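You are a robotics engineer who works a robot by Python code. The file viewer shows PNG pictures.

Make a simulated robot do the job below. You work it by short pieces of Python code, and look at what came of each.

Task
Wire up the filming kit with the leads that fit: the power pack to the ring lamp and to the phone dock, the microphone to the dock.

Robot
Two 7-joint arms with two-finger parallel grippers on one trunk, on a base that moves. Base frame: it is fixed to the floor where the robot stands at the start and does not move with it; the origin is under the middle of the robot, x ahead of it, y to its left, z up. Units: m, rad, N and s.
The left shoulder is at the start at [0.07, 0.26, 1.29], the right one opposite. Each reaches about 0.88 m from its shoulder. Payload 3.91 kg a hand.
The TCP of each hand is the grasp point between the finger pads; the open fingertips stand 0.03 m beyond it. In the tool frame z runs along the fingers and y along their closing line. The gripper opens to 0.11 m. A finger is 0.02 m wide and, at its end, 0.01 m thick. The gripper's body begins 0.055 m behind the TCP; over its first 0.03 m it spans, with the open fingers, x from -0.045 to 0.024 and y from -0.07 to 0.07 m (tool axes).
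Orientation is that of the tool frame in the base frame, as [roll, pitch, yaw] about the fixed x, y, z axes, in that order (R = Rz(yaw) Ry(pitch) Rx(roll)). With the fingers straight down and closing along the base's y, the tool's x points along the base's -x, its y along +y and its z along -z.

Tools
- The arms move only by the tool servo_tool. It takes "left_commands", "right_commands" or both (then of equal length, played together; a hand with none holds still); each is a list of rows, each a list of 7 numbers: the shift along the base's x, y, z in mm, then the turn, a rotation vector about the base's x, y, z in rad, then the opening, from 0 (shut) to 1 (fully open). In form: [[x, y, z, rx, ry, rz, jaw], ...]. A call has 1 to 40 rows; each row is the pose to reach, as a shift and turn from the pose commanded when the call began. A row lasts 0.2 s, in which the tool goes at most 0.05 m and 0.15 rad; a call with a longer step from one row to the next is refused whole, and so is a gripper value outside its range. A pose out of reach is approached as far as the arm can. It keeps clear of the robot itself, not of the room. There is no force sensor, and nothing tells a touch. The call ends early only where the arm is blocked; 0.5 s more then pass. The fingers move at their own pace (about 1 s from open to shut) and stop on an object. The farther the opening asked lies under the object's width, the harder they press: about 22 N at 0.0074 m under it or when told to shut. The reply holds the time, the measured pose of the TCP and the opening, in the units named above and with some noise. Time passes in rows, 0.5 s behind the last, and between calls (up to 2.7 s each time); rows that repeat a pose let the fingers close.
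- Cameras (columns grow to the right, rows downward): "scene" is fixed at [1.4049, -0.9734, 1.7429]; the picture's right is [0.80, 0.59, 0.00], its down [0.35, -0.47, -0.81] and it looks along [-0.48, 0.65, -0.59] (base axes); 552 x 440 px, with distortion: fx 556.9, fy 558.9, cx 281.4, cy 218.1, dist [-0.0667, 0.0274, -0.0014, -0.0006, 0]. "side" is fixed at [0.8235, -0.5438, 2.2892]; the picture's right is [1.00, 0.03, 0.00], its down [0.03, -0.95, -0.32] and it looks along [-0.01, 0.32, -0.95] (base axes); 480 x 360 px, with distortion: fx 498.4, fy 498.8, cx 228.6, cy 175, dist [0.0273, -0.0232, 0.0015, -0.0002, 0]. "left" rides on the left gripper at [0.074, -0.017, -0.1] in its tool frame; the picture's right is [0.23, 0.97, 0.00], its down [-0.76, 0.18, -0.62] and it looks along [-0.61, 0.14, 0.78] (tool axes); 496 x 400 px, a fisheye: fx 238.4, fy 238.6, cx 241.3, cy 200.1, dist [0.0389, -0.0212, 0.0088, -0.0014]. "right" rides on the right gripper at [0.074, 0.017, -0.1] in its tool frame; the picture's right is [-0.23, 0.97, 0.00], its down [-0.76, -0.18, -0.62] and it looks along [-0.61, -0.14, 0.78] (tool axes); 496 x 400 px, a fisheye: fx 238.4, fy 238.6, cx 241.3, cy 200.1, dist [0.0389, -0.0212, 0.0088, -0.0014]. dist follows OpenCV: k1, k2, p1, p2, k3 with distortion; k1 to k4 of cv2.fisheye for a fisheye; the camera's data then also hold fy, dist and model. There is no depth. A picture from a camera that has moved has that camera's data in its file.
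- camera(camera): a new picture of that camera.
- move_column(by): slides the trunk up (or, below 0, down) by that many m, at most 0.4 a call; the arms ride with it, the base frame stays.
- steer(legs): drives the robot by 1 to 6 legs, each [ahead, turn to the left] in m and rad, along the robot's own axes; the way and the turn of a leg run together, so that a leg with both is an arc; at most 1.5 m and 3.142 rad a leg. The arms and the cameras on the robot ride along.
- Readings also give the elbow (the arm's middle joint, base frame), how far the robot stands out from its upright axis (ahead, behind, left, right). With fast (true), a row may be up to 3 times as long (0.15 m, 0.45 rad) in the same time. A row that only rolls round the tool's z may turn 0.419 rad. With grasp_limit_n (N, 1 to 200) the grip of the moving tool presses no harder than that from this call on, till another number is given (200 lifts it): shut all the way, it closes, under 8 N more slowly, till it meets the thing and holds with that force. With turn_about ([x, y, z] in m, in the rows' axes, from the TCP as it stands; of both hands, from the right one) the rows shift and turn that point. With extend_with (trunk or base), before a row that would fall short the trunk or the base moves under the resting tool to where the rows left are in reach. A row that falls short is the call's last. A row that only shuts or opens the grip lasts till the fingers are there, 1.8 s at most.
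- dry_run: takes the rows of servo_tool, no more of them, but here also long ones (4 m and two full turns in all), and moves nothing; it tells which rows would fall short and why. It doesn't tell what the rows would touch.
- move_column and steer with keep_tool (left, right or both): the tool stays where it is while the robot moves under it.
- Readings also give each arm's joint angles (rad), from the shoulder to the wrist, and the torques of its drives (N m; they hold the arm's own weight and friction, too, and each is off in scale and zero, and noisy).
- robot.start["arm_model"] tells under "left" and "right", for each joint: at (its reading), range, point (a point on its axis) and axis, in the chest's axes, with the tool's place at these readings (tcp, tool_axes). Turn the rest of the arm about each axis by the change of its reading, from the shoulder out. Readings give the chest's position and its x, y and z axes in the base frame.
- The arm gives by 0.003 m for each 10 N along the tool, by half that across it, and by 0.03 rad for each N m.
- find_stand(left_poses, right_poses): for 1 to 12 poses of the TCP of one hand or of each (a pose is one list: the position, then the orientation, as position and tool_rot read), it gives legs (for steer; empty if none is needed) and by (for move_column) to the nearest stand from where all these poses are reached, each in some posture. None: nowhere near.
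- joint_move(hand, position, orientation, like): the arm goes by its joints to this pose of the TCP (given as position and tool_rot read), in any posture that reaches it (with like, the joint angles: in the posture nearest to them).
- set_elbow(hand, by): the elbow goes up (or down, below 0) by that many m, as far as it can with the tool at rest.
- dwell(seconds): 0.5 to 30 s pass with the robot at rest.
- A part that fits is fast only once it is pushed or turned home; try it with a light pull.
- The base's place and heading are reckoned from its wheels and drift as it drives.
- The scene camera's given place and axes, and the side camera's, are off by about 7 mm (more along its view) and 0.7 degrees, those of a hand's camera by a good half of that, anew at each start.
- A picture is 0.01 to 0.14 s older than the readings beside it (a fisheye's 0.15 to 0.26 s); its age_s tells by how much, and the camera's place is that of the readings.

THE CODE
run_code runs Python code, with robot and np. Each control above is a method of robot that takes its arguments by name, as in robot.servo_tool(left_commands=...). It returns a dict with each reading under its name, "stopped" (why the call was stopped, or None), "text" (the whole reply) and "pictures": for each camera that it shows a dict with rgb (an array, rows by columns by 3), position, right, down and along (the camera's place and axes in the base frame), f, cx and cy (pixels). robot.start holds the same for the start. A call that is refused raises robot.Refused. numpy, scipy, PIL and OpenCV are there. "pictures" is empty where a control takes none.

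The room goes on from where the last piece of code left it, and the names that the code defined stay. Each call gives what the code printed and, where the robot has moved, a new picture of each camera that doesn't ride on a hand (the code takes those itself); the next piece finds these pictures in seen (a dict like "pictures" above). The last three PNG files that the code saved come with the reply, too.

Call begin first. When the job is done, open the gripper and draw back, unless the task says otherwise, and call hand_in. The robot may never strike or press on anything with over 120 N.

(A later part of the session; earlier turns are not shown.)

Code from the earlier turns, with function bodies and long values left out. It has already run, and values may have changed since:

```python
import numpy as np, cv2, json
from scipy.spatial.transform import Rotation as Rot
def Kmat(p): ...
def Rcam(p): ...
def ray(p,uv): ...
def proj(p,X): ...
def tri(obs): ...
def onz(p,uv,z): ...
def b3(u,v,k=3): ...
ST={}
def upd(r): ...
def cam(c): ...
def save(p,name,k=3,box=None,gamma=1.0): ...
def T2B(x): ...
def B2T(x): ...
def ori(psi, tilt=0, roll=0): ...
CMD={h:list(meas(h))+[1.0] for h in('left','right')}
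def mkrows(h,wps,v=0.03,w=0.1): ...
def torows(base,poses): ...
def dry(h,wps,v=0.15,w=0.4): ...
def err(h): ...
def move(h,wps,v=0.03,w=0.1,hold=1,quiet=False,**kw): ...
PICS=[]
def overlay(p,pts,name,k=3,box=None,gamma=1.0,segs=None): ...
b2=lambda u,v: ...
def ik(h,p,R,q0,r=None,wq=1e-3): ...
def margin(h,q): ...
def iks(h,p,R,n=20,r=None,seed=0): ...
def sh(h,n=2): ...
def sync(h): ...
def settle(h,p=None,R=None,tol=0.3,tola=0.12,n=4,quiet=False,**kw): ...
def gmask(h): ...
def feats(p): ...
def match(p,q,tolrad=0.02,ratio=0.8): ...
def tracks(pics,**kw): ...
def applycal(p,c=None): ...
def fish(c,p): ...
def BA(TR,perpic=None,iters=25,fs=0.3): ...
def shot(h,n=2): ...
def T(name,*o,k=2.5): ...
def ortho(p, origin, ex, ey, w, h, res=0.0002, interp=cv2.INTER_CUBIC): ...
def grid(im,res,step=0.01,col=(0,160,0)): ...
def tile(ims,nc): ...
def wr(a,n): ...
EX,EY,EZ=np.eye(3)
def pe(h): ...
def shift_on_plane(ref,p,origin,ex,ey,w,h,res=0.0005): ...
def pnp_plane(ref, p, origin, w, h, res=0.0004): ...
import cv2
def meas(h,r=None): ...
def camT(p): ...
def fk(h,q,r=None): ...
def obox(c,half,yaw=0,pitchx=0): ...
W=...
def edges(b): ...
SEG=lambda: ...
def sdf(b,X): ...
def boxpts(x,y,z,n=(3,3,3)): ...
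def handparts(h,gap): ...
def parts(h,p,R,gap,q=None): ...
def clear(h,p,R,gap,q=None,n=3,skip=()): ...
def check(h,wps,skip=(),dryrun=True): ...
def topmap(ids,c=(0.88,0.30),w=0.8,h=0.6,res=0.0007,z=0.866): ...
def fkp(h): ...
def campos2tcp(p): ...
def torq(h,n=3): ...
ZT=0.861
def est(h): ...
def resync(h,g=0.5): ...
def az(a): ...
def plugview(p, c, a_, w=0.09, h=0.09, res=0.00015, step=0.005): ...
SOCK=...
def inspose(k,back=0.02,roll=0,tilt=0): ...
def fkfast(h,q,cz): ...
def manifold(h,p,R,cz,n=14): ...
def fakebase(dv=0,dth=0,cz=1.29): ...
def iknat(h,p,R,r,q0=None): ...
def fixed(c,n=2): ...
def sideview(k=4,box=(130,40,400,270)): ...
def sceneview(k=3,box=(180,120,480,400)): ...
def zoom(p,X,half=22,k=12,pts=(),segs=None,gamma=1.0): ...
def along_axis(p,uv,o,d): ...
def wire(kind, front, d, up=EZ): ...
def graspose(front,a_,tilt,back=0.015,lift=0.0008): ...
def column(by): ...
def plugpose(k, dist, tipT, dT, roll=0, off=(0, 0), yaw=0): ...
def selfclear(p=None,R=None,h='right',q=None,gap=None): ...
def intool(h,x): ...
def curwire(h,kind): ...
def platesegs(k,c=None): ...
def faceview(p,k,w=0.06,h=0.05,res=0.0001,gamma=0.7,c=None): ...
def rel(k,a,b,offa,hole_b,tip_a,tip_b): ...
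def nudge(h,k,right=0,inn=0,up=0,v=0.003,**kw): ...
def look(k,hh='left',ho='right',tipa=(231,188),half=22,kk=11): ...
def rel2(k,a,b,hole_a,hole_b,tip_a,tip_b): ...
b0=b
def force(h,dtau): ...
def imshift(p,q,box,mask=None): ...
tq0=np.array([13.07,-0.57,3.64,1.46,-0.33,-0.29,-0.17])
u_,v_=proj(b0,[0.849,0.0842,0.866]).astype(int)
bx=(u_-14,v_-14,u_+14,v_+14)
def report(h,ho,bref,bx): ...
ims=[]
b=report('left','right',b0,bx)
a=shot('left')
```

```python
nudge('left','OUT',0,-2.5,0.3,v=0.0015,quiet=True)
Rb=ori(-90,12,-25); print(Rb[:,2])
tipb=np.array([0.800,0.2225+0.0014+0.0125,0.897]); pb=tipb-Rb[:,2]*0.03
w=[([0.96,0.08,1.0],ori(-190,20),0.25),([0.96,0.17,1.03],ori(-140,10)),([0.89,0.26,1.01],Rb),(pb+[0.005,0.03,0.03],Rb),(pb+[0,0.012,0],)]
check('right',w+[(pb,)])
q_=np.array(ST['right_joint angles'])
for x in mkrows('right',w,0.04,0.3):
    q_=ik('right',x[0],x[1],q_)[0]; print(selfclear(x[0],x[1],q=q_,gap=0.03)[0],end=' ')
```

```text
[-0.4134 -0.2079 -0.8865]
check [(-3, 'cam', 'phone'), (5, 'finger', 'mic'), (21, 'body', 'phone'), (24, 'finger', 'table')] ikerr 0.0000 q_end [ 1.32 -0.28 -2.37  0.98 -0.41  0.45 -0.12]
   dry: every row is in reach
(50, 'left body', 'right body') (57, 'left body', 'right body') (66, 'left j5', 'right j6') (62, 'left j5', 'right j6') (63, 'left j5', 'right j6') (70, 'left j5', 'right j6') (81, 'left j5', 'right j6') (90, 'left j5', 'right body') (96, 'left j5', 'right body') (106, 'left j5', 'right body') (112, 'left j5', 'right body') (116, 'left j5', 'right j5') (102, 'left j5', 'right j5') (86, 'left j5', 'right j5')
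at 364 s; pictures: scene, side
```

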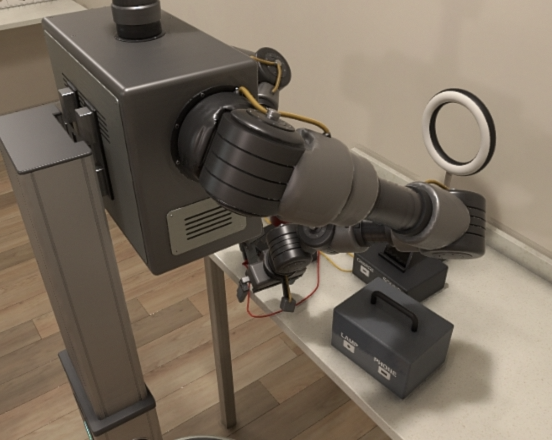

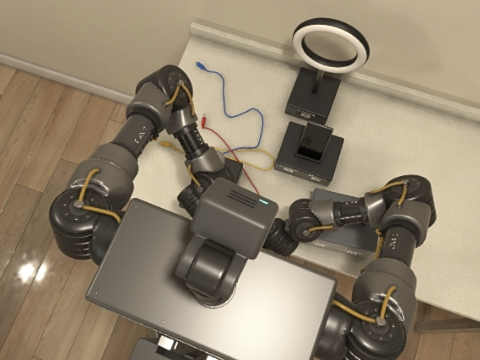

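```python
def check(h,wps,skip=(),dryrun=True):
    q=np.array(ST[h+'_joint angles']); best={}; emax=0
    for p,R,j in mkrows(h,wps,0.02,0.15):
        q,e=ik(h,p,R,q); emax=max(emax,e)
        for d,k,w in clear(h,p,R,j*0.11,q,6,skip): best[(k,w)]=min(d,best.get((k,w),999))
        d,k,w=selfclear(p,R,h,q,j*0.11)[0]
        if (k,w) not in skip: best[(k,w)]=min(d,best.get((k,w),999))
    L=sorted([(d,)+k for k,d in best.items()]); print('check',L[:4],'ikerr %.4f'%emax,'q_end',q.round(2)); ok=True
    if dryrun:
        t=dry(h,wps); print('   dry:',t); ok=t.startswith('every')
    return L[0][0] if ok else -999
def go(h,wps,minc=12,skip=(),dryrun=True,**kw):
    c_=check(h,wps,skip,dryrun)
    if c_<minc: raise RuntimeError('not moved: clearance %s'%c_)
    if not move(h,wps,**kw): raise RuntimeError('stopped')
w=[([0.96,0.08,1.0],ori(-190,20),0.25),([0.94,0.14,1.05],ori(-150,10)),([0.89,0.21,1.05],ori(-110,10,-10)),([0.85,0.265,1.0],ori(-90,12,-20)),(pb+[0.005,0.03,0.03],Rb),(pb+[0,0.012,0],)]
go('right',w,v=0.025); resync('right'); b=sh('right')
wr(overlay(b,[],None,3,(100,40,400,260),segs=edges(W['mic'])),'a.png')
```

```text
check [(17, 'finger', 'mic'), (20, 'body', 'micbody'), (24, 'finger', 'table'), (38, 'j6', 'phone')] ikerr 0.0000 q_end [ 1.31 -0.3  -2.39  0.91 -0.41  0.5  -0.13]
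   dry: every row is in reach
right at [0.8104 0.2544 0.9249] err mm [-2.  -0.2  1.3] deg [ 0.15 -0.06 -0.03] gap 0.0276 q [1.265, -0.272, -2.201, 0.869, -0.611, 0.438, -0.311] t 369.7
at 370 s; pictures: scene, side, a.png
```

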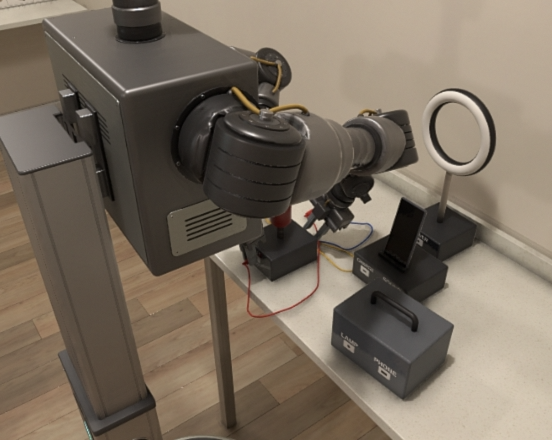

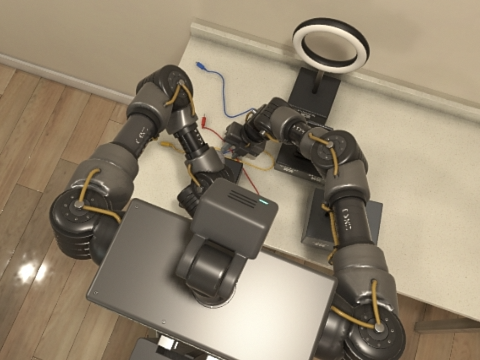

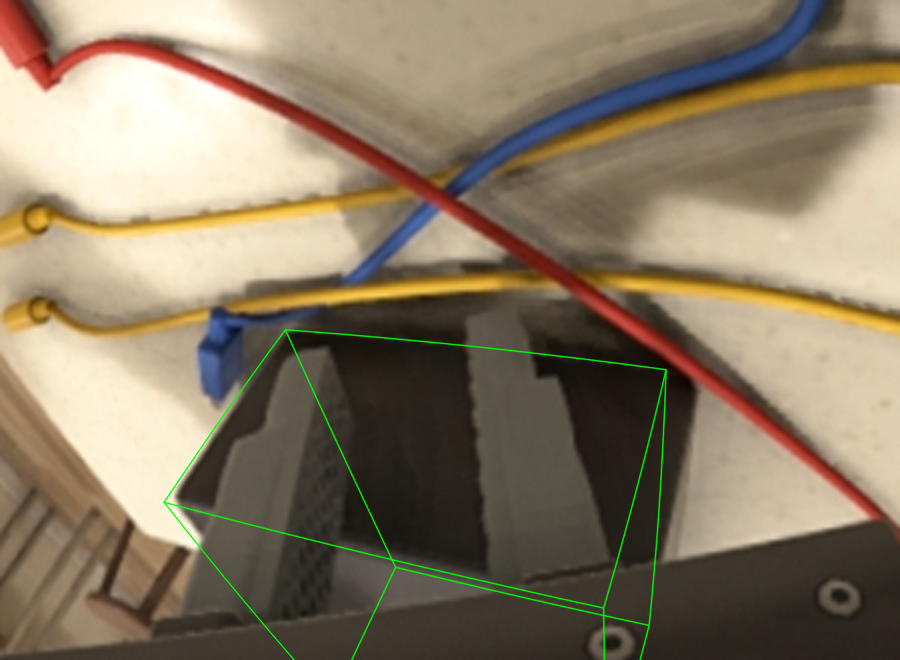

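```python
im=grid((255*(ortho(b,[0.80,0.225,0.865],EX,EY,0.18,0.10,0.0002)/255.)**0.6).astype(np.uint8),0.0002)
im2=grid((255*(ortho(PICS[66] if False else PICS[26],[0.80,0.225,0.865],EX,EY,0.18,0.10,0.0002)/255.)**0.6).astype(np.uint8),0.0002)
wr(tile([im,im2],1),'a.png'); print(b['position'])
```

```text
[0.867  0.3465 0.9953]
at 370 s; pictures: a.png
```

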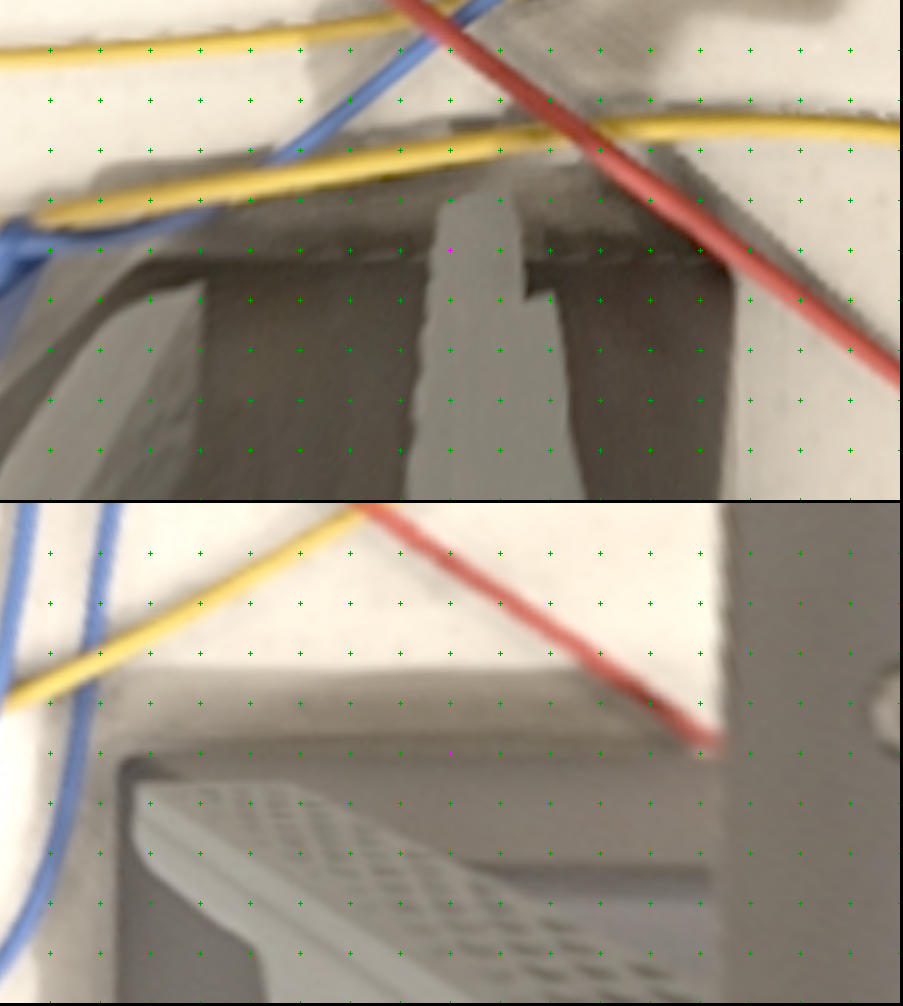

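```python
move('right',[(pb+[0,0.002,0],)],v=0.003); tqr=torq('right',2); bb=shot('right')
for i in range(6):
    move('right',[(CMD['right'][0]+[0,-0.0015,0],)],v=0.002,quiet=True); t=torq('right',2); F=force('right',t-tqr); FL=force('left',np.array(ST['left_joint torques'])-tq0)
    print('Fr',F.round(1),'Fl',FL.round(1),(fkp('right')*1000).round(1),(CMD['right'][0]*1000).round(1))
    if F[1]<-3: break
bb=shot('right'); a0=shot('left'); ims=[zoom(a0,(231,188),22,11,gamma=.7)]
for i in range(3):
    nudge('left','OUT',0,2.5,0,v=0.0015,quiet=True); tq=torq('left',2); a=shot('left'); b=shot('right')
    print('Fl',force('left',tq-tq0).round(1),'Fr',force('right',np.array(ST['right_joint torques'])-tqr).round(1),'fk',(fkp('left')*1000).round(1),'cmd',(CMD['left'][0]*1000).round(1),'plate px',imshift(a0,a,(231,186,244,210)).round(2),'plug px',imshift(a0,a,(232,125,256,150)).round(2))
wr(tile(ims+[zoom(a,(231,188),22,11,gamma=.7)],2),'a.png')
```

```text
right at [0.8117 0.2441 0.923 ] err mm [-0.7 -0.5 -0.6] deg [ 0.16 -0.11 -0.02] gap 0.0276 q [1.251, -0.244, -2.143, 0.922, -0.653, 0.372, -0.339] t 371.5
Fr [-0.1  0.3 -0.5] Fl [-0.8  4.3  0.3] [811.7 241.4 922.8] [812.4 243.1 923.6]
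Fr [ 0.5 -2.2  0.8] Fl [-0.5  4.6  1. ] [811.8 240.3 924. ] [812.4 241.6 923.6]
Fr [ 0.1 -3.4  0.1] Fl [-0.6  4.9  0.9] [812.1 241.1 924.1] [812.4 240.1 923.6]
zoom pic 100 x0,y0,k 209 166 11
Fl [ 0.5 10.1  0.3] Fr [-0.3 -4.5 -0.4] fk [795.3  64.1 928.6] cmd [793.9  68.  926.7] plate px [ 0.21 -0.6   0.99] plug px [0.02 0.02 1.  ]
Fl [0.4 8.2 0.1] Fr [-0.2 -3.8 -0.6] fk [795.2  68.2 928.8] cmd [793.9  70.5 926.7] plate px [ 40.77 -70.19   0.34] plug px [ 0.11 -0.17  0.99]
Fl [ 0.2 11.5 -1.7] Fr [ 0.8 -4.8  1.2] fk [792.6  70.3 928.4] cmd [793.9  73.  926.7] plate px [nan nan nan] plug px [ 0.05 -0.14  0.99]
zoom pic 105 x0,y0,k 209 166 11
at 382 s; pictures: scene, side, a.png
```

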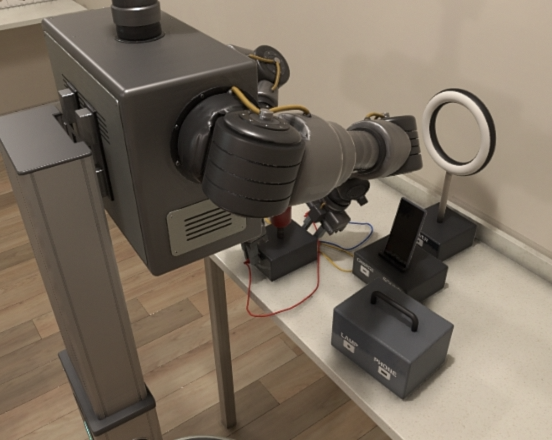

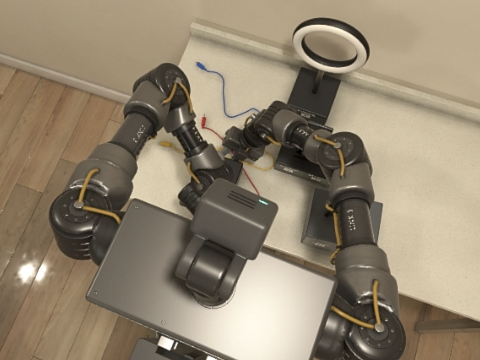

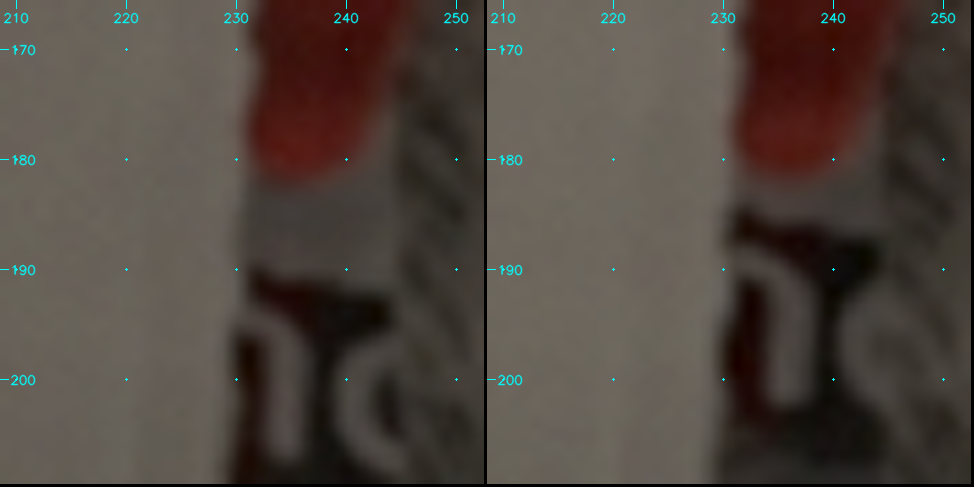

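```python
a1=a
def rep(tag):
    tq=torq('left',2); a=shot('left')
    print(tag,'Fl',force('left',tq-tq0).round(1),'Fr',force('right',np.array(ST['right_joint torques'])-tqr).round(1),'fk',(fkp('left')*1000).round(1),'cmd',(CMD['left'][0]*1000).round(1),'plate px',imshift(a1,a,(232,183,243,204)).round(2),'plug px',imshift(a0,a,(232,125,256,150)).round(2)); return a
nudge('left','OUT',0,2,0,v=0.0015,quiet=True); rep('push')
nudge('left','OUT',0,-5,0.5,v=0.002,quiet=True); move('right',[(CMD['right'][0]+[0,0.012,0],)],v=0.004,quiet=True); rep('unload')
nudge('left','OUT',0,-2,0,v=0.002,quiet=True); rep('pull')
nudge('left','OUT',0,-1.5,0,v=0.002,quiet=True); a=rep('pull')
wr(zoom(a,(231,188),22,11,gamma=.7),'a.png')
```

```text
push Fl [ 1.  13.8  0.9] Fr [ 0.3 -4.9  0.9] fk [793.   70.4 928.6] cmd [793.9  75.  926.7] plate px [ 0.12 -0.13  0.99] plug px [ 0.08 -0.25  0.99]
unload Fl [-0.4  3.   1.7] Fr [0.4 0.6 0.5] fk [793.7  69.5 927.6] cmd [793.9  70.  927.2] plate px [-0.09  0.12  1.  ] plug px [ 0.05 -0.07  0.99]
pull Fl [-0.2 -0.9 -2.1] Fr [0.6 0.5 0.8] fk [793.7  69.  927.6] cmd [793.9  68.  927.2] plate px [-0.17  0.3   0.99] plug px [ 0.02 -0.03  0.99]
pull Fl [-0.2 -3.5  0.8] Fr [-0.4  0.5 -0.9] fk [793.8  67.4 927. ] cmd [793.9  66.5 927.2] plate px [-0.17  0.32  0.99] plug px [-0.   -0.02  0.99]
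zoom pic 110 x0,y0,k 209 166 11
at 390 s; pictures: scene, side, a.png
```

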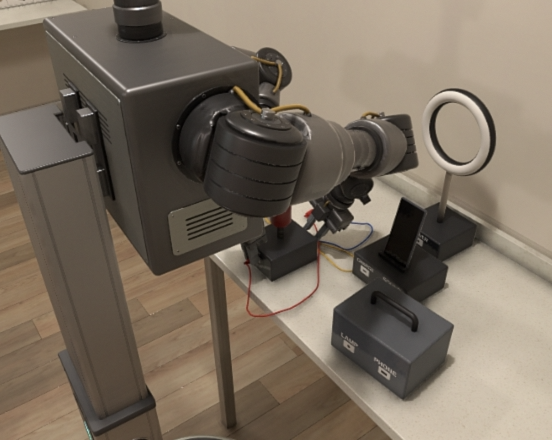

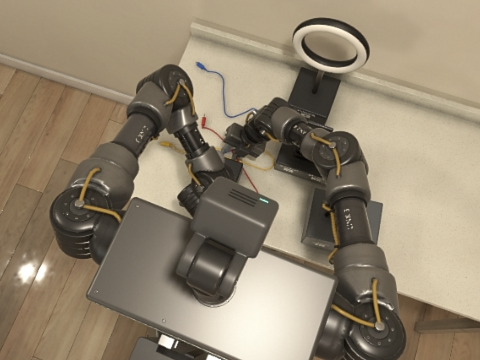

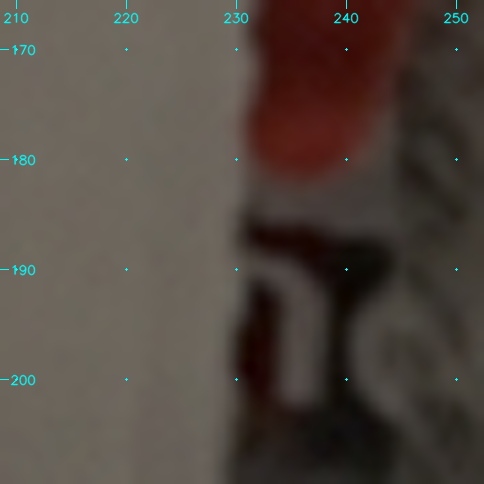

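```python
nudge('left','OUT',0,1.5,0,v=0.002,quiet=True)
move('left',[(None,None,0.28)],hold=3,quiet=True)
p_=CMD['left'][0].copy()
go('left',[(p_+[0,-0.008,0.025],),(p_+[0,-0.025,0.04],None,0.6)],minc=0,v=0.01); a=sh('left')
go('right',[(pb+[0.01,0.03,0.04],),([0.85,0.265,1.0],ori(-90,12,-20)),([0.89,0.23,1.08],ori(-110,10,-10)),([0.98,0.18,1.15],ori(-120,5)),([1.22,0.18,1.18],ori(-150,0),1.0)],minc=8,v=0.03)
wr(zoom(a,SOCK['OUT'][0],50,7,gamma=.7)[::-1,::-1],'a.png')
```

```text
check [(5, 'finger', 'mic'), (26, 'j5', 'micbody'), (27, 'body', 'micbody'), (28, 'j6', 'micbody')] ikerr 0.0000 q_end [ 1.31 -0.04 -2.34  2.34 -1.36 -0.82 -2.18]
   dry: every row is in reach
left at [0.7928 0.0434 0.9663] err mm [-1.1  0.4 -0.9] deg [-0.26 -0.2  -0.12] gap 0.0656 q [1.346, -0.059, -2.375, 2.346, -1.283, -0.813, -2.208] t 393.8
check [(21, 'finger', 'mic'), (37, 'finger', 'table'), (38, 'j6', 'phone'), (41, 'body', 'micbody')] ikerr 0.0000 q_end [ 1.92  0.74 -1.96  2.24 -1.29  0.1   0.88]
   dry: every row is in reach
right at [1.2184 0.1802 1.1807] err mm [-1.6  0.2  0.7] deg [ 0.12 -0.13  0.12] gap 0.1096 q [1.943, 0.73, -2.025, 2.239, -1.246, 0.091, 0.88] t 399.3
zoom pic 111 x0,y0,k 181 115 7
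at 399 s; pictures: scene, side, a.png
```

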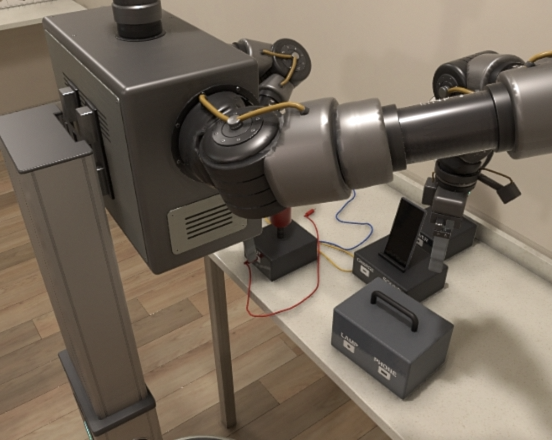

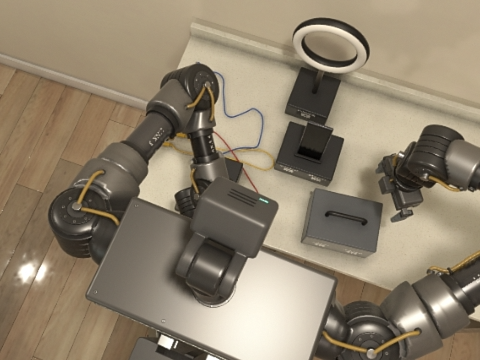

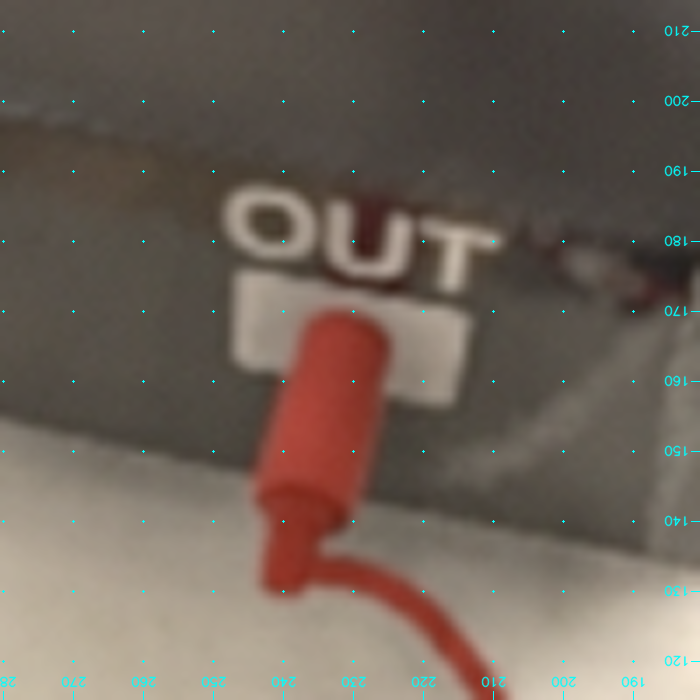

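```python
w=[([0.76,0.02,0.99],ori(100,10)),([0.66,0.07,1.02],ori(130,5)),([0.60,0.20,1.08],ori(160,0)),([0.58,0.25,1.20],ori(170,0),0.9)]
print(check('left',w))
```

```text
check [(19, 'body', 'micbody'), (35, 'finger', 'mic'), (48, 'cam', 'micbody'), (50, 'finger', 'micbody')] ikerr 0.0000 q_end [ 2.19  0.82 -2.37  2.07 -1.1   0.21 -2.12]
   dry: every row is in reach
19
at 399 s; pictures: scene, side
```

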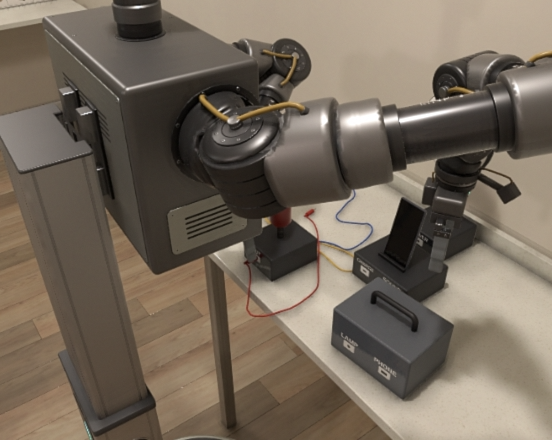

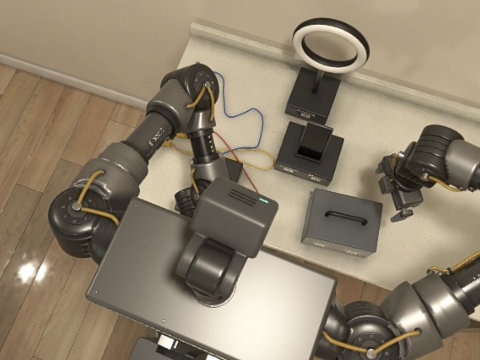

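```python
move('left',w); 
pre=shot('left')
r=upd(robot.steer(legs=[[0,np.radians(-25)]])); upd(robot.dwell(seconds=2.0)); print(ST['robot x, y, heading'],ST['chest position'])
for h in CMD: sync(h); resync(h,0.5); print(h,meas(h)[0],np.degrees(np.arctan2(-meas(h)[1][1,0],-meas(h)[1][0,0])))
a=shot('left'); b=shot('right')
wr(tile([overlay(p,[],None,1.8,(0,0,496,260),segs=SEG()) for p in (a,b)],1),'a.png')
```

```text
left at [0.5815 0.2497 1.1985] err mm [ 1.5 -0.3 -1.5] deg [ 0.22 -0.62  0.13] gap 0.0986 q [2.03, 0.904, -2.1, 2.053, -1.292, 0.171, -2.157] t 403.8
[0.8061, -0.4976, 0.768] [0.8038, -0.4961, 1.4203]
left [0.8104 0.3471 1.1991] 145.31706596601657
right [1.3631 0.0156 1.1812] -174.57588837482578
at 408 s; pictures: scene, side, a.png
```

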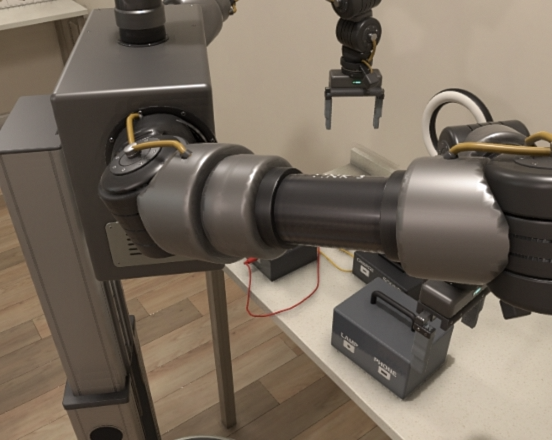

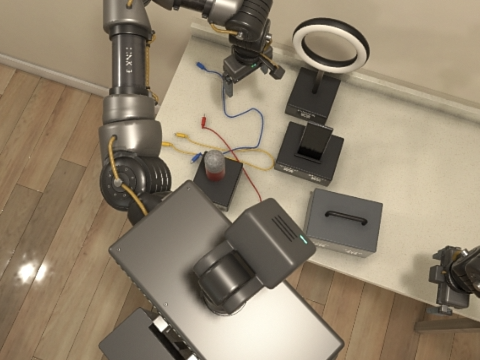

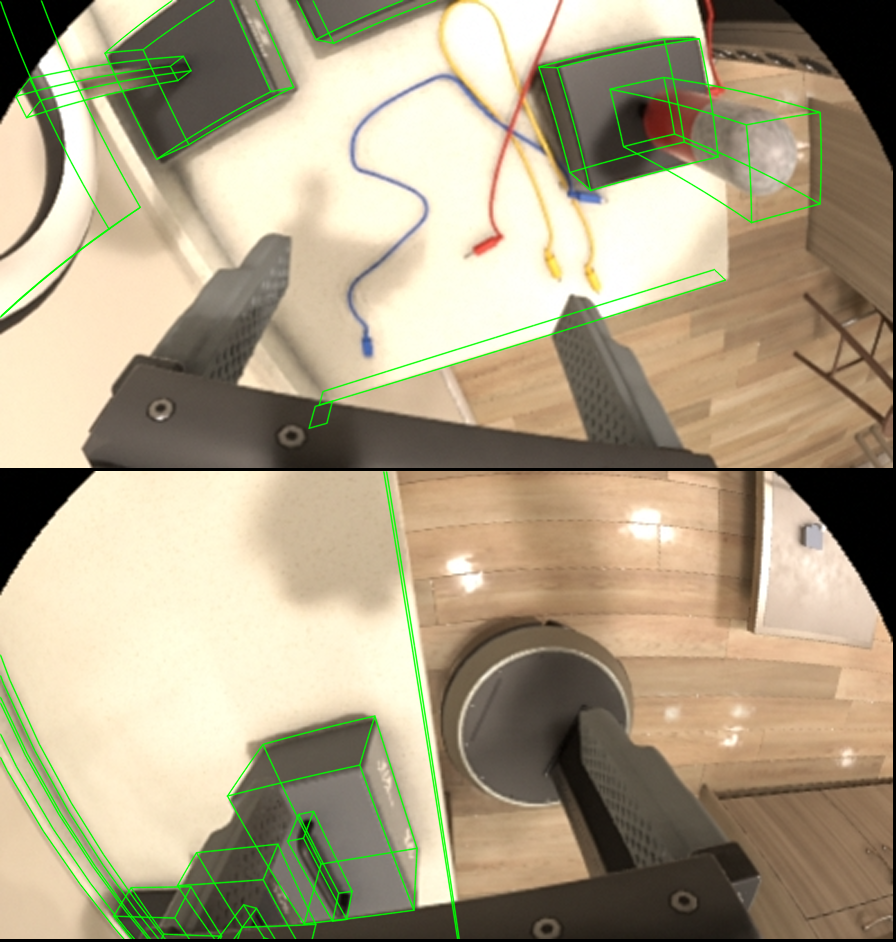

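```python
W['table']=obox([1.16,0.329,ZT-0.015],[0.622,0.304,0.015])
wr(tile(topmap([a],(0.76,0.36),0.46,0.42,0.0006),1),'a.png')
t1=onz(a,b3(466,256,1.8),0.867); t2=onz(a,b3(500,238,1.8),0.867); print(t1,t2,np.degrees(np.arctan2(*(t1-t2)[1::-1])))
for psi,tl in ((100,0),(110,0),(120,0)):
    q,e=iknat('left',np.array([0.67,0.33,0.892]),ori(psi,tl),ST); print(psi,q.round(2),e)
for roll,tl in ((0,0),(-10,0),(-20,0)):
    p,R=inspose('SOUND',0.03,roll,tl); q,e=iknat('left',p,R,ST); print(roll,q.round(2),e,clear('left',p,R,0.011,q,4))
```

```text
[0.6811 0.3566 0.867 ] [0.6886 0.3147 0.867 ] 100.05815410050968
100 [ 1.12  1.09 -1.95  1.64 -0.79 -0.25 -3.56] 7.293016451726575e-06
110 [ 1.12  1.09 -1.95  1.64 -0.79 -0.25 -3.39] 7.293073492070549e-06
120 [ 1.12  1.09 -1.95  1.64 -0.79 -0.25 -3.21] 7.293037583273439e-06
0 [ 1.31  0.12 -2.03  1.46 -1.06 -0.2  -2.88] 1.3740347681752825e-06 [(6, 'finger', 'pack'), (13, 'body', 'pack'), (17, 'cam', 'handle'), (20, 'finger', 'dock')]
-10 [ 1.25  0.27 -1.95  1.59 -0.93 -0.35 -2.98] 3.7463189798788415e-06 [(7, 'finger', 'pack'), (15, 'body', 'pack'), (20, 'finger', 'dock'), (27, 'body', 'phone')]
-20 [ 1.16  0.42 -1.86  1.68 -0.77 -0.45 -3.15] 7.751299764504347e-06 [(7, 'finger', 'pack'), (19, 'body', 'pack'), (20, 'finger', 'dock'), (23, 'body', 'dock')]
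at 408 s; pictures: a.png
```

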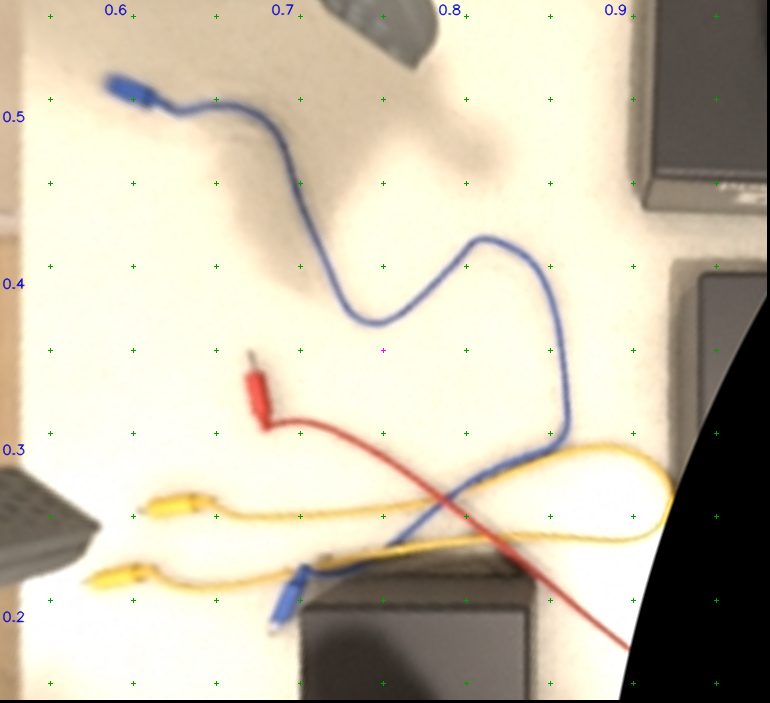

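```python
go('left',[([0.72,0.33,1.16],ori(220,0),0.4),([0.70,0.32,1.10],ori(300,0))])
go('left',[([0.69,0.33,1.02],ori(380,0)),([0.686,0.33,0.945],ori(460,0))]); resync('left'); a=sh('left')
cR=np.array([0.6855,0.332,0]); wr(plugview(a,cR+[0,0,0.8675],100,0.07,0.08,0.00012),'a.png')
```

```text
check [(109, 'body', 'ring'), (111, 'body', 'micbody'), (117, 'cam', 'ring'), (122, 'finger', 'micbody')] ikerr 0.0000 q_end [ 1.85  1.21 -2.17  2.12 -1.23 -0.09  0.31]
   dry: every row is in reach
left at [0.6998 0.3203 1.1002] err mm [-0.2  0.3  0.2] deg [-0.33  0.11  0.24] gap 0.0441 q [1.834, 1.211, -2.145, 2.117, -1.244, -0.084, 0.312] t 414.3
check [(54, 'finger', 'table'), (61, 'cam', 'micbody'), (80, 'body', 'micbody'), (89, 'finger', 'mic')] ikerr 0.0000 q_end [ 1.32  1.12 -2.06  1.79 -0.88 -0.25  2.84]
   dry: every row is in reach
left at [0.6862 0.33   0.9453] err mm [ 0.2 -0.   0.3] deg [-0.29 -0.02  0.05] gap 0.0441 q [1.333, 1.117, -2.075, 1.785, -0.881, -0.237, 2.843] t 420.8
at 421 s; pictures: scene, side, a.png
```

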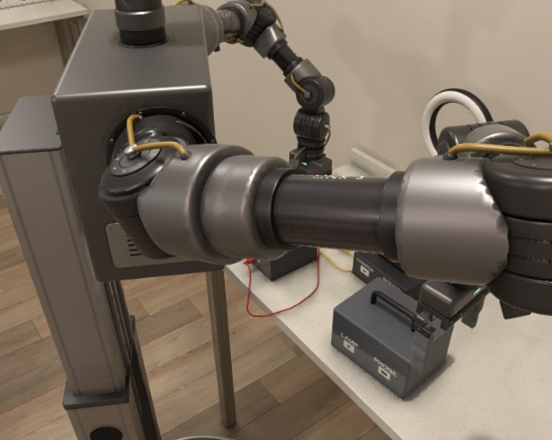

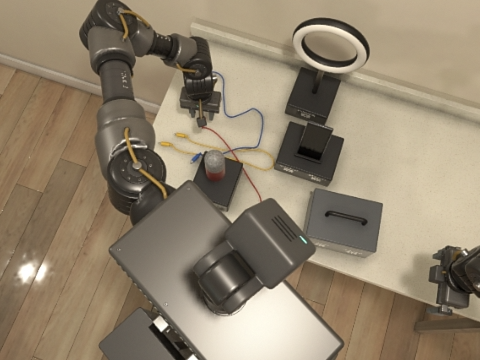

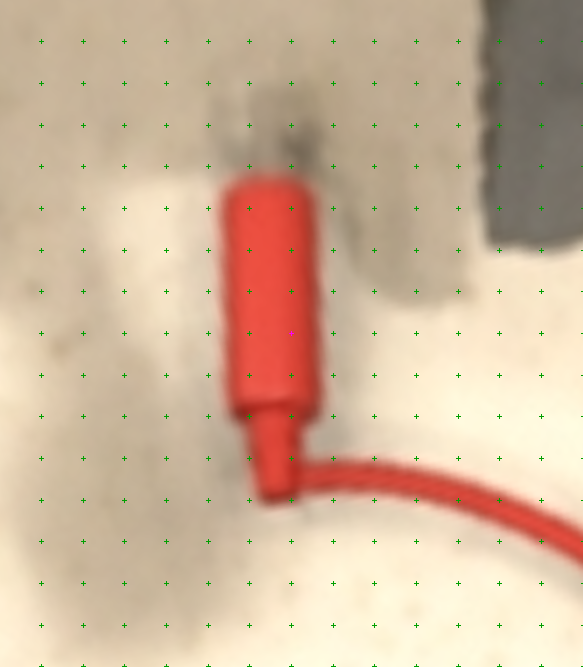

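```python
def fromview(c,a_,fw,rt): return np.array([c[0],c[1],0])+az(a_)*fw/1000+az(a_-90)*rt/1000
def pick(h,front,a_,tilt=0,back=0.015,opening=0.2,lift=0.0008,up=0.05):
    pg,Rg=graspose(front,a_,tilt,back,lift)
    move(h,[(pg+[0,0,0.03],Rg,opening)],v=0.015,quiet=True); resync(h)
    move(h,[(pg+[0,0,0.012],)],v=0.008,quiet=True); resync(h)
    move(h,[(pg,)],v=0.005,quiet=True); a=sh(h); print('at',est(h),'aim',pg)
    move(h,[(None,None,0.0)],hold=3); b=sh(h); pgm=est(h)
    move(h,[(pg+[0,0,up],)],v=0.012); c=sh(h)
    box=(190,110,290,220) if h=='left' else (195,110,295,220)
    wr(tile([overlay(p,[],None,5,box,0.8) for p in (a,b,c)],3),'a.png'); return pgm,Rg,c
front=fromview(cR,100,16.3,-2.9)
pgm,Rg,c=pick('left',front,461.3)
tipT=Rg.T@(np.r_[(front+az(101.3)*0.0125)[:2],0.867]-pgm); print(tipT); tipT[1]=0; dT=np.array([-1.,0,0])
```

```text
at [0.6827 0.3329 0.8914] aim [0.6828 0.3328 0.8913]
left at [0.6832 0.332  0.892 ] err mm [ 0.4 -0.8  0.7] deg [-0.32 -0.16 -0.22] gap 0.011 q [1.155, 1.056, -2.012, 1.627, -0.773, -0.236, 2.772] t 426.1
left at [0.6814 0.3326 0.9422] err mm [-1.3 -0.2  0.9] deg [-0.33 -0.1  -0.22] gap 0.011 q [1.251, 1.134, -1.97, 1.759, -0.911, -0.246, 2.822] t 428.1
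[-0.0283 -0.0003  0.0247]
at 429 s; pictures: scene, side, a.png
```

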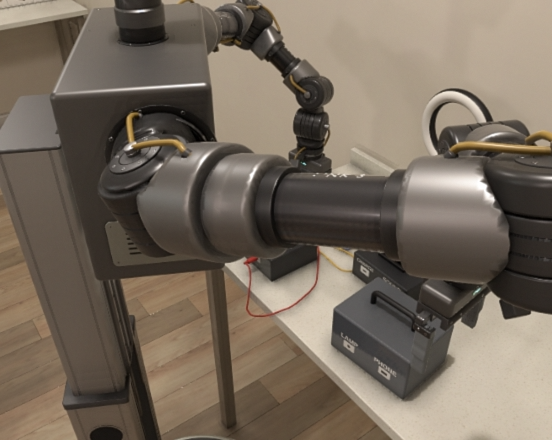

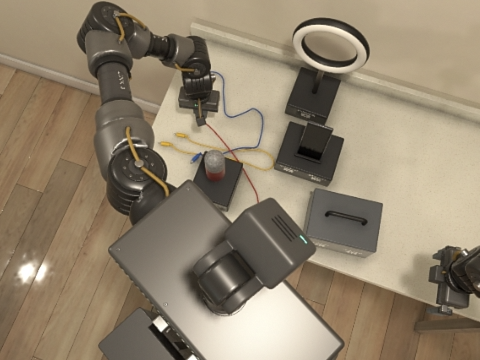

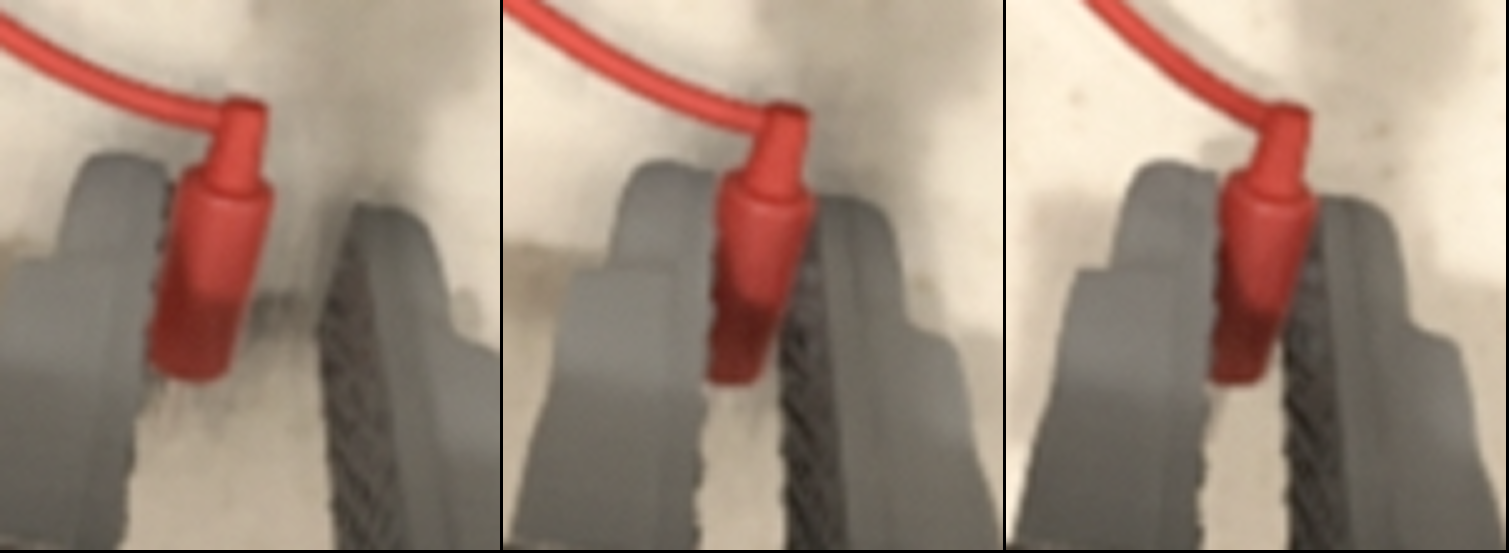

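```python
go('left',[([0.78,0.33,1.0],ori(420,0)),([0.87,0.29,1.08],ori(370,0)),([0.92,0.21,1.12],ori(310,0))],v=0.025)
go('left',[([0.93,0.19,1.12],ori(230,0)),([0.94,0.18,1.12],ori(160,0))])
go('left',[([0.96,0.17,1.10],ori(110,0))]); a=sh('left')
wr(tile([overlay(a,[],None,2.5,(100,0,400,260)),sceneview(2.3)],2),'a.png')
```

```text
check [(43, 'cam', 'micbody'), (50, 'body', 'micbody'), (60, 'finger', 'table'), (81, 'finger', 'micbody')] ikerr 0.0000 q_end [ 1.69  0.53 -1.91  2.3  -1.29 -0.11  1.36]
   dry: every row is in reach
left at [0.9207 0.2096 1.1206] err mm [ 0.7 -0.4  0.6] deg [ 0.05  0.39 -0.24] gap 0.011 q [1.761, 0.506, -1.991, 2.314, -1.222, -0.091, 1.37] t 435.2
check [(66, 'body', 'micbody'), (86, 'finger', 'micbody'), (123, 'body', 'phone'), (126, 'cam', 'micbody')] ikerr 0.0000 q_end [ 1.74  0.41 -1.95  2.35 -1.24 -0.1  -1.11]
   dry: every row is in reach
left at [0.94   0.178  1.1195] err mm [-0.  -2.  -0.5] deg [ 0.45 -0.04 -0.07] gap 0.011 q [1.752, 0.405, -1.946, 2.365, -1.243, -0.099, -1.089] t 441.3
check [(69, 'body', 'micbody'), (106, 'finger', 'micbody'), (120, 'body', 'phone'), (136, 'flange', 'micbody')] ikerr 0.0000 q_end [ 1.69  0.34 -1.95  2.3  -1.24 -0.14 -1.96]
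   dry: every row is in reach
left at [0.9603 0.169  1.0994] err mm [ 0.3 -1.  -0.6] deg [ 0.41 -0.13  0.14] gap 0.011 q [1.703, 0.337, -1.937, 2.314, -1.25, -0.127, -1.937] t 443.5
at 444 s; pictures: scene, side, a.png
```

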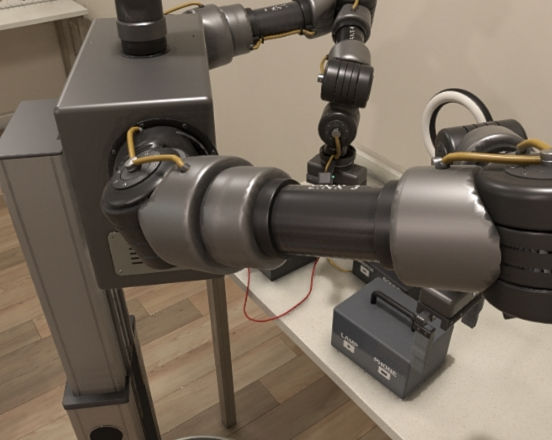

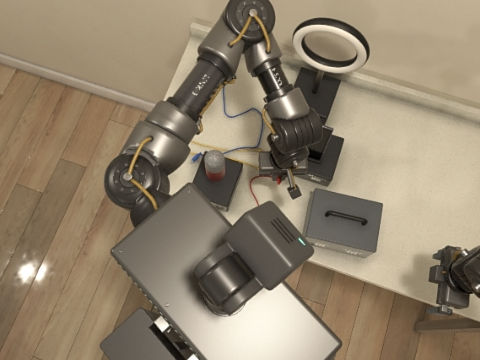

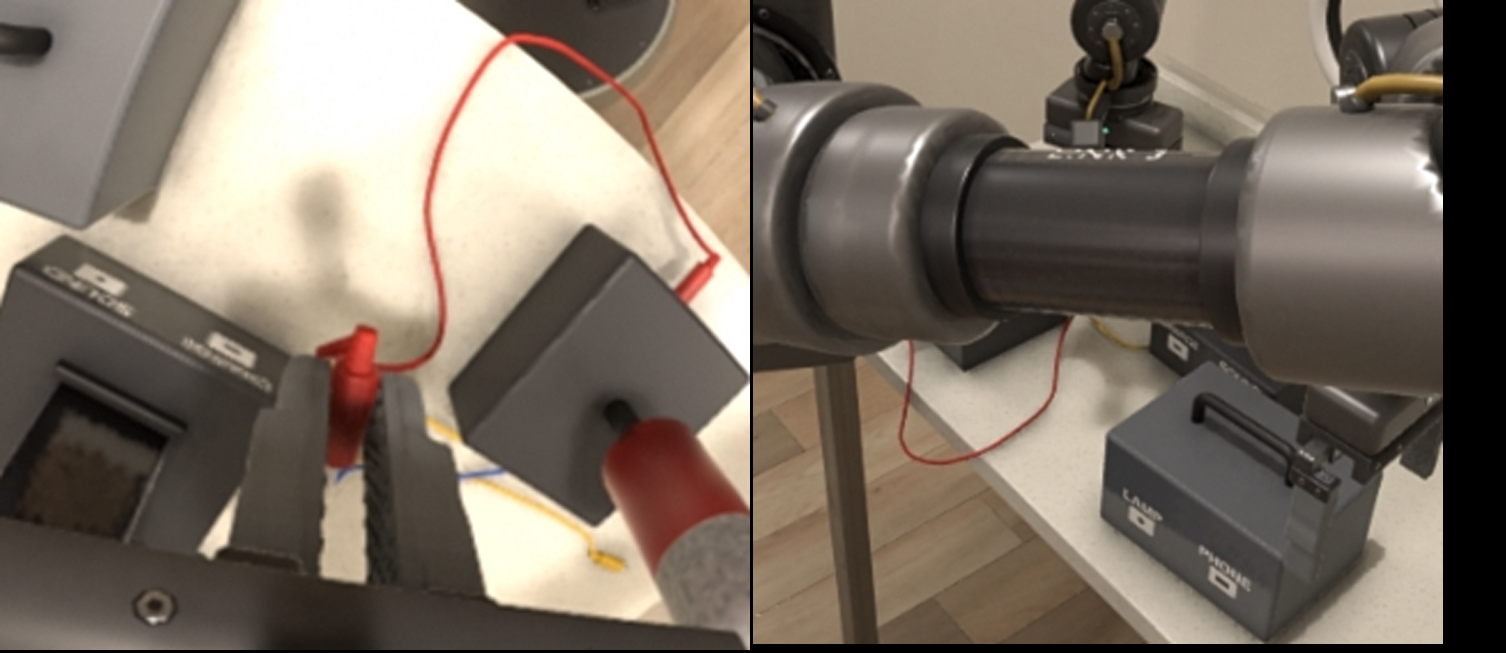

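```python
def leanori(psi,leanaz,ang):
    return Rot.from_rotvec(az(leanaz+90)*np.radians(ang)).as_matrix()@ori(psi)
pS,RS=inspose('SOUND',0.016); 
def pairclear(A,B): return sorted((round(float(np.linalg.norm(X[:,None]-Y[None],axis=2).min()-r-r2)*1000),k,k2) for k,(X,r) in A.items() for k2,(Y,r2) in B.items())[:2]
for cz in (1.25,1.32):
  r_=fakebase(0,0,cz); ql,e=iknat('left',pS,RS,r_); print('left',cz,ql.round(2))
  for laz,ang in ((0,35),(0,45),(-20,40),(-35,45)):
    R=leanori(-90,laz,ang); tp=np.array([1.088,0.406,0.908]); p=tp-R[:,2]*0.03
    q,e=iknat('right',p,R,r_,np.array([1.5,0.2,-2.1,1.0,-0.8,0.3,0])); print('  ',laz,ang,q.round(2),'e %.3f'%e,clear('right',p,R,0.0,None,3),pairclear(parts('left',pS,RS,0.011),parts('right',p,R,0.0)))
```

```text
left 1.25 [ 1.73  0.17 -2.05  1.79 -1.1   0.06 -2.62]
   0 35 [ 1.39 -0.39 -2.6   0.18 -0.01  1.27 -0.17] e 0.020 [(1, 'finger', 'dock'), (26, 'body', 'phone'), (41, 'finger', 'table')] [(72, 'j6', 'body'), (76, 'body', 'body')]
   0 45 [ 1.35 -0.34 -2.44  0.18 -0.    1.3  -0.25] e 0.027 [(1, 'finger', 'dock'), (40, 'finger', 'table'), (42, 'body', 'phone')] [(76, 'body', 'body'), (84, 'j6', 'body')]
   -20 40 [ 1.4  -0.39 -2.05  0.16 -0.79  0.94 -1.07] e 0.000 [(-4, 'finger', 'dock'), (19, 'body', 'phone'), (39, 'finger', 'table')] [(43, 'body', 'body'), (49, 'body', 'j6')]
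   -35 45 [ 1.38 -0.04 -1.69  0.9  -0.66  0.29 -1.04] e 0.000 [(-7, 'finger', 'dock'), (13, 'body', 'phone'), (29, 'body', 'dock')] [(16, 'body', 'body'), (20, 'body', 'j6')]
left 1.32 [ 1.56  0.16 -2.05  1.68 -1.1  -0.06 -2.72]
   0 35 [ 1.29 -0.38 -2.63  0.18 -0.    1.17 -0.23] e 0.036 [(1, 'finger', 'dock'), (26, 'body', 'phone'), (41, 'finger', 'table')] [(72, 'j6', 'body'), (76, 'body', 'body')]
   0 45 [ 1.26 -0.33 -2.47  0.18 -0.    1.2  -0.32] e 0.045 [(1, 'finger', 'dock'), (40, 'finger', 'table'), (42, 'body', 'phone')] [(76, 'body', 'body'), (84, 'j6', 'body')]
   -20 40 [ 1.25 -0.36 -2.48  0.18 -0.08  1.01 -0.45] e 0.001 [(-4, 'finger', 'dock'), (19, 'body', 'phone'), (39, 'finger', 'table')] [(43, 'body', 'body'), (49, 'body', 'j6')]
   -35 45 [ 1.25 -0.12 -1.69  0.66 -0.63  0.35 -1.21] e 0.000 [(-7, 'finger', 'dock'), (13, 'body', 'phone'), (29, 'body', 'dock')] [(16, 'body', 'body'), (20, 'body', 'j6')]
at 444 s; pictures: none, as the robot has not moved
```

```python
def base(legs):
    r=upd(robot.steer(legs=legs)); upd(robot.dwell(seconds=2.0)); print(ST['robot x, y, heading'],ST['chest position'])
    for h in CMD: sync(h); resync(h,0.5); print(h,meas(h)[0],np.degrees(np.arctan2(-meas(h)[1][1,0],-meas(h)[1][0,0])).round(1))
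go('left',[([0.93,0.13,1.12],ori(105,0))])
base([[0.06,0]]); column(-0.10)
r_=ST; ql,e=iknat('left',pS,RS,r_); print('left',ql.round(2))
for laz,ang in ((0,35),(-10,40),(-20,40)):
    R=leanori(-90,laz,ang); tp=np.array([1.088,0.408,0.908]); p=tp-R[:,2]*0.03
    q,e=iknat('right',p,R,r_,np.array([1.5,0.2,-2.1,1.0,-0.8,0.3,0])); print('  ',laz,ang,q.round(2),'e %.3f'%e,clear('right',p,R,0.0,q,3),pairclear(parts('left',pS,RS,0.011,ql),parts('right',p,R,0.0,q)))
a=shot('left'); wr(overlay(a,[SOCK['SOUND'][0],SOCK['CHARGE'][0]],None,2.5,(60,0,440,260),segs=SEG()),'a.png')
```

```text
check [(67, 'body', 'micbody'), (91, 'finger', 'micbody'), (130, 'flange', 'micbody'), (142, 'body', 'phone')] ikerr 0.0000 q_end [ 1.82  0.28 -2.03  2.51 -1.15 -0.16 -1.82]
   dry: every row is in reach
left at [0.9296 0.1269 1.1202] err mm [-0.4 -3.1  0.2] deg [ 0.13 -0.06  0.21] gap 0.011 q [1.993, 0.161, -2.265, 2.515, -0.86, -0.201, -1.829] t 446.1
[0.8475, -0.457, 0.77] [0.8477, -0.455, 1.4053]
left [0.9575 0.1782 1.1198] 105.2
right [1.3913 0.0682 1.1799] -174.6
chest z 1.3041 [-0.815, 0.125]
left [ 1.6   0.17 -2.06  1.92 -1.11 -0.13 -2.5 ]
   0 35 [ 1.34 -0.43 -2.39  0.23 -0.58  1.13 -0.72] e 0.000 [(3, 'finger', 'dock'), (28, 'body', 'phone'), (41, 'finger', 'table')] [(5, 'j5', 'fore'), (18, 'fore', 'fore')]
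   -10 40 [ 1.29 -0.45 -2.03  0.06 -0.94  0.96 -1.23] e 0.000 [(0, 'finger', 'dock'), (27, 'body', 'phone'), (40, 'finger', 'table')] [(4, 'j5', 'fore'), (13, 'j5', 'elbow')]
   -20 40 [ 1.33 -0.1  -1.75  0.83 -0.77  0.4  -1.03] e 0.000 [(-3, 'finger', 'dock'), (19, 'body', 'phone'), (39, 'finger', 'table')] [(45, 'body', 'body'), (51, 'body', 'j6')]
at 453 s; pictures: scene, side, a.png
```

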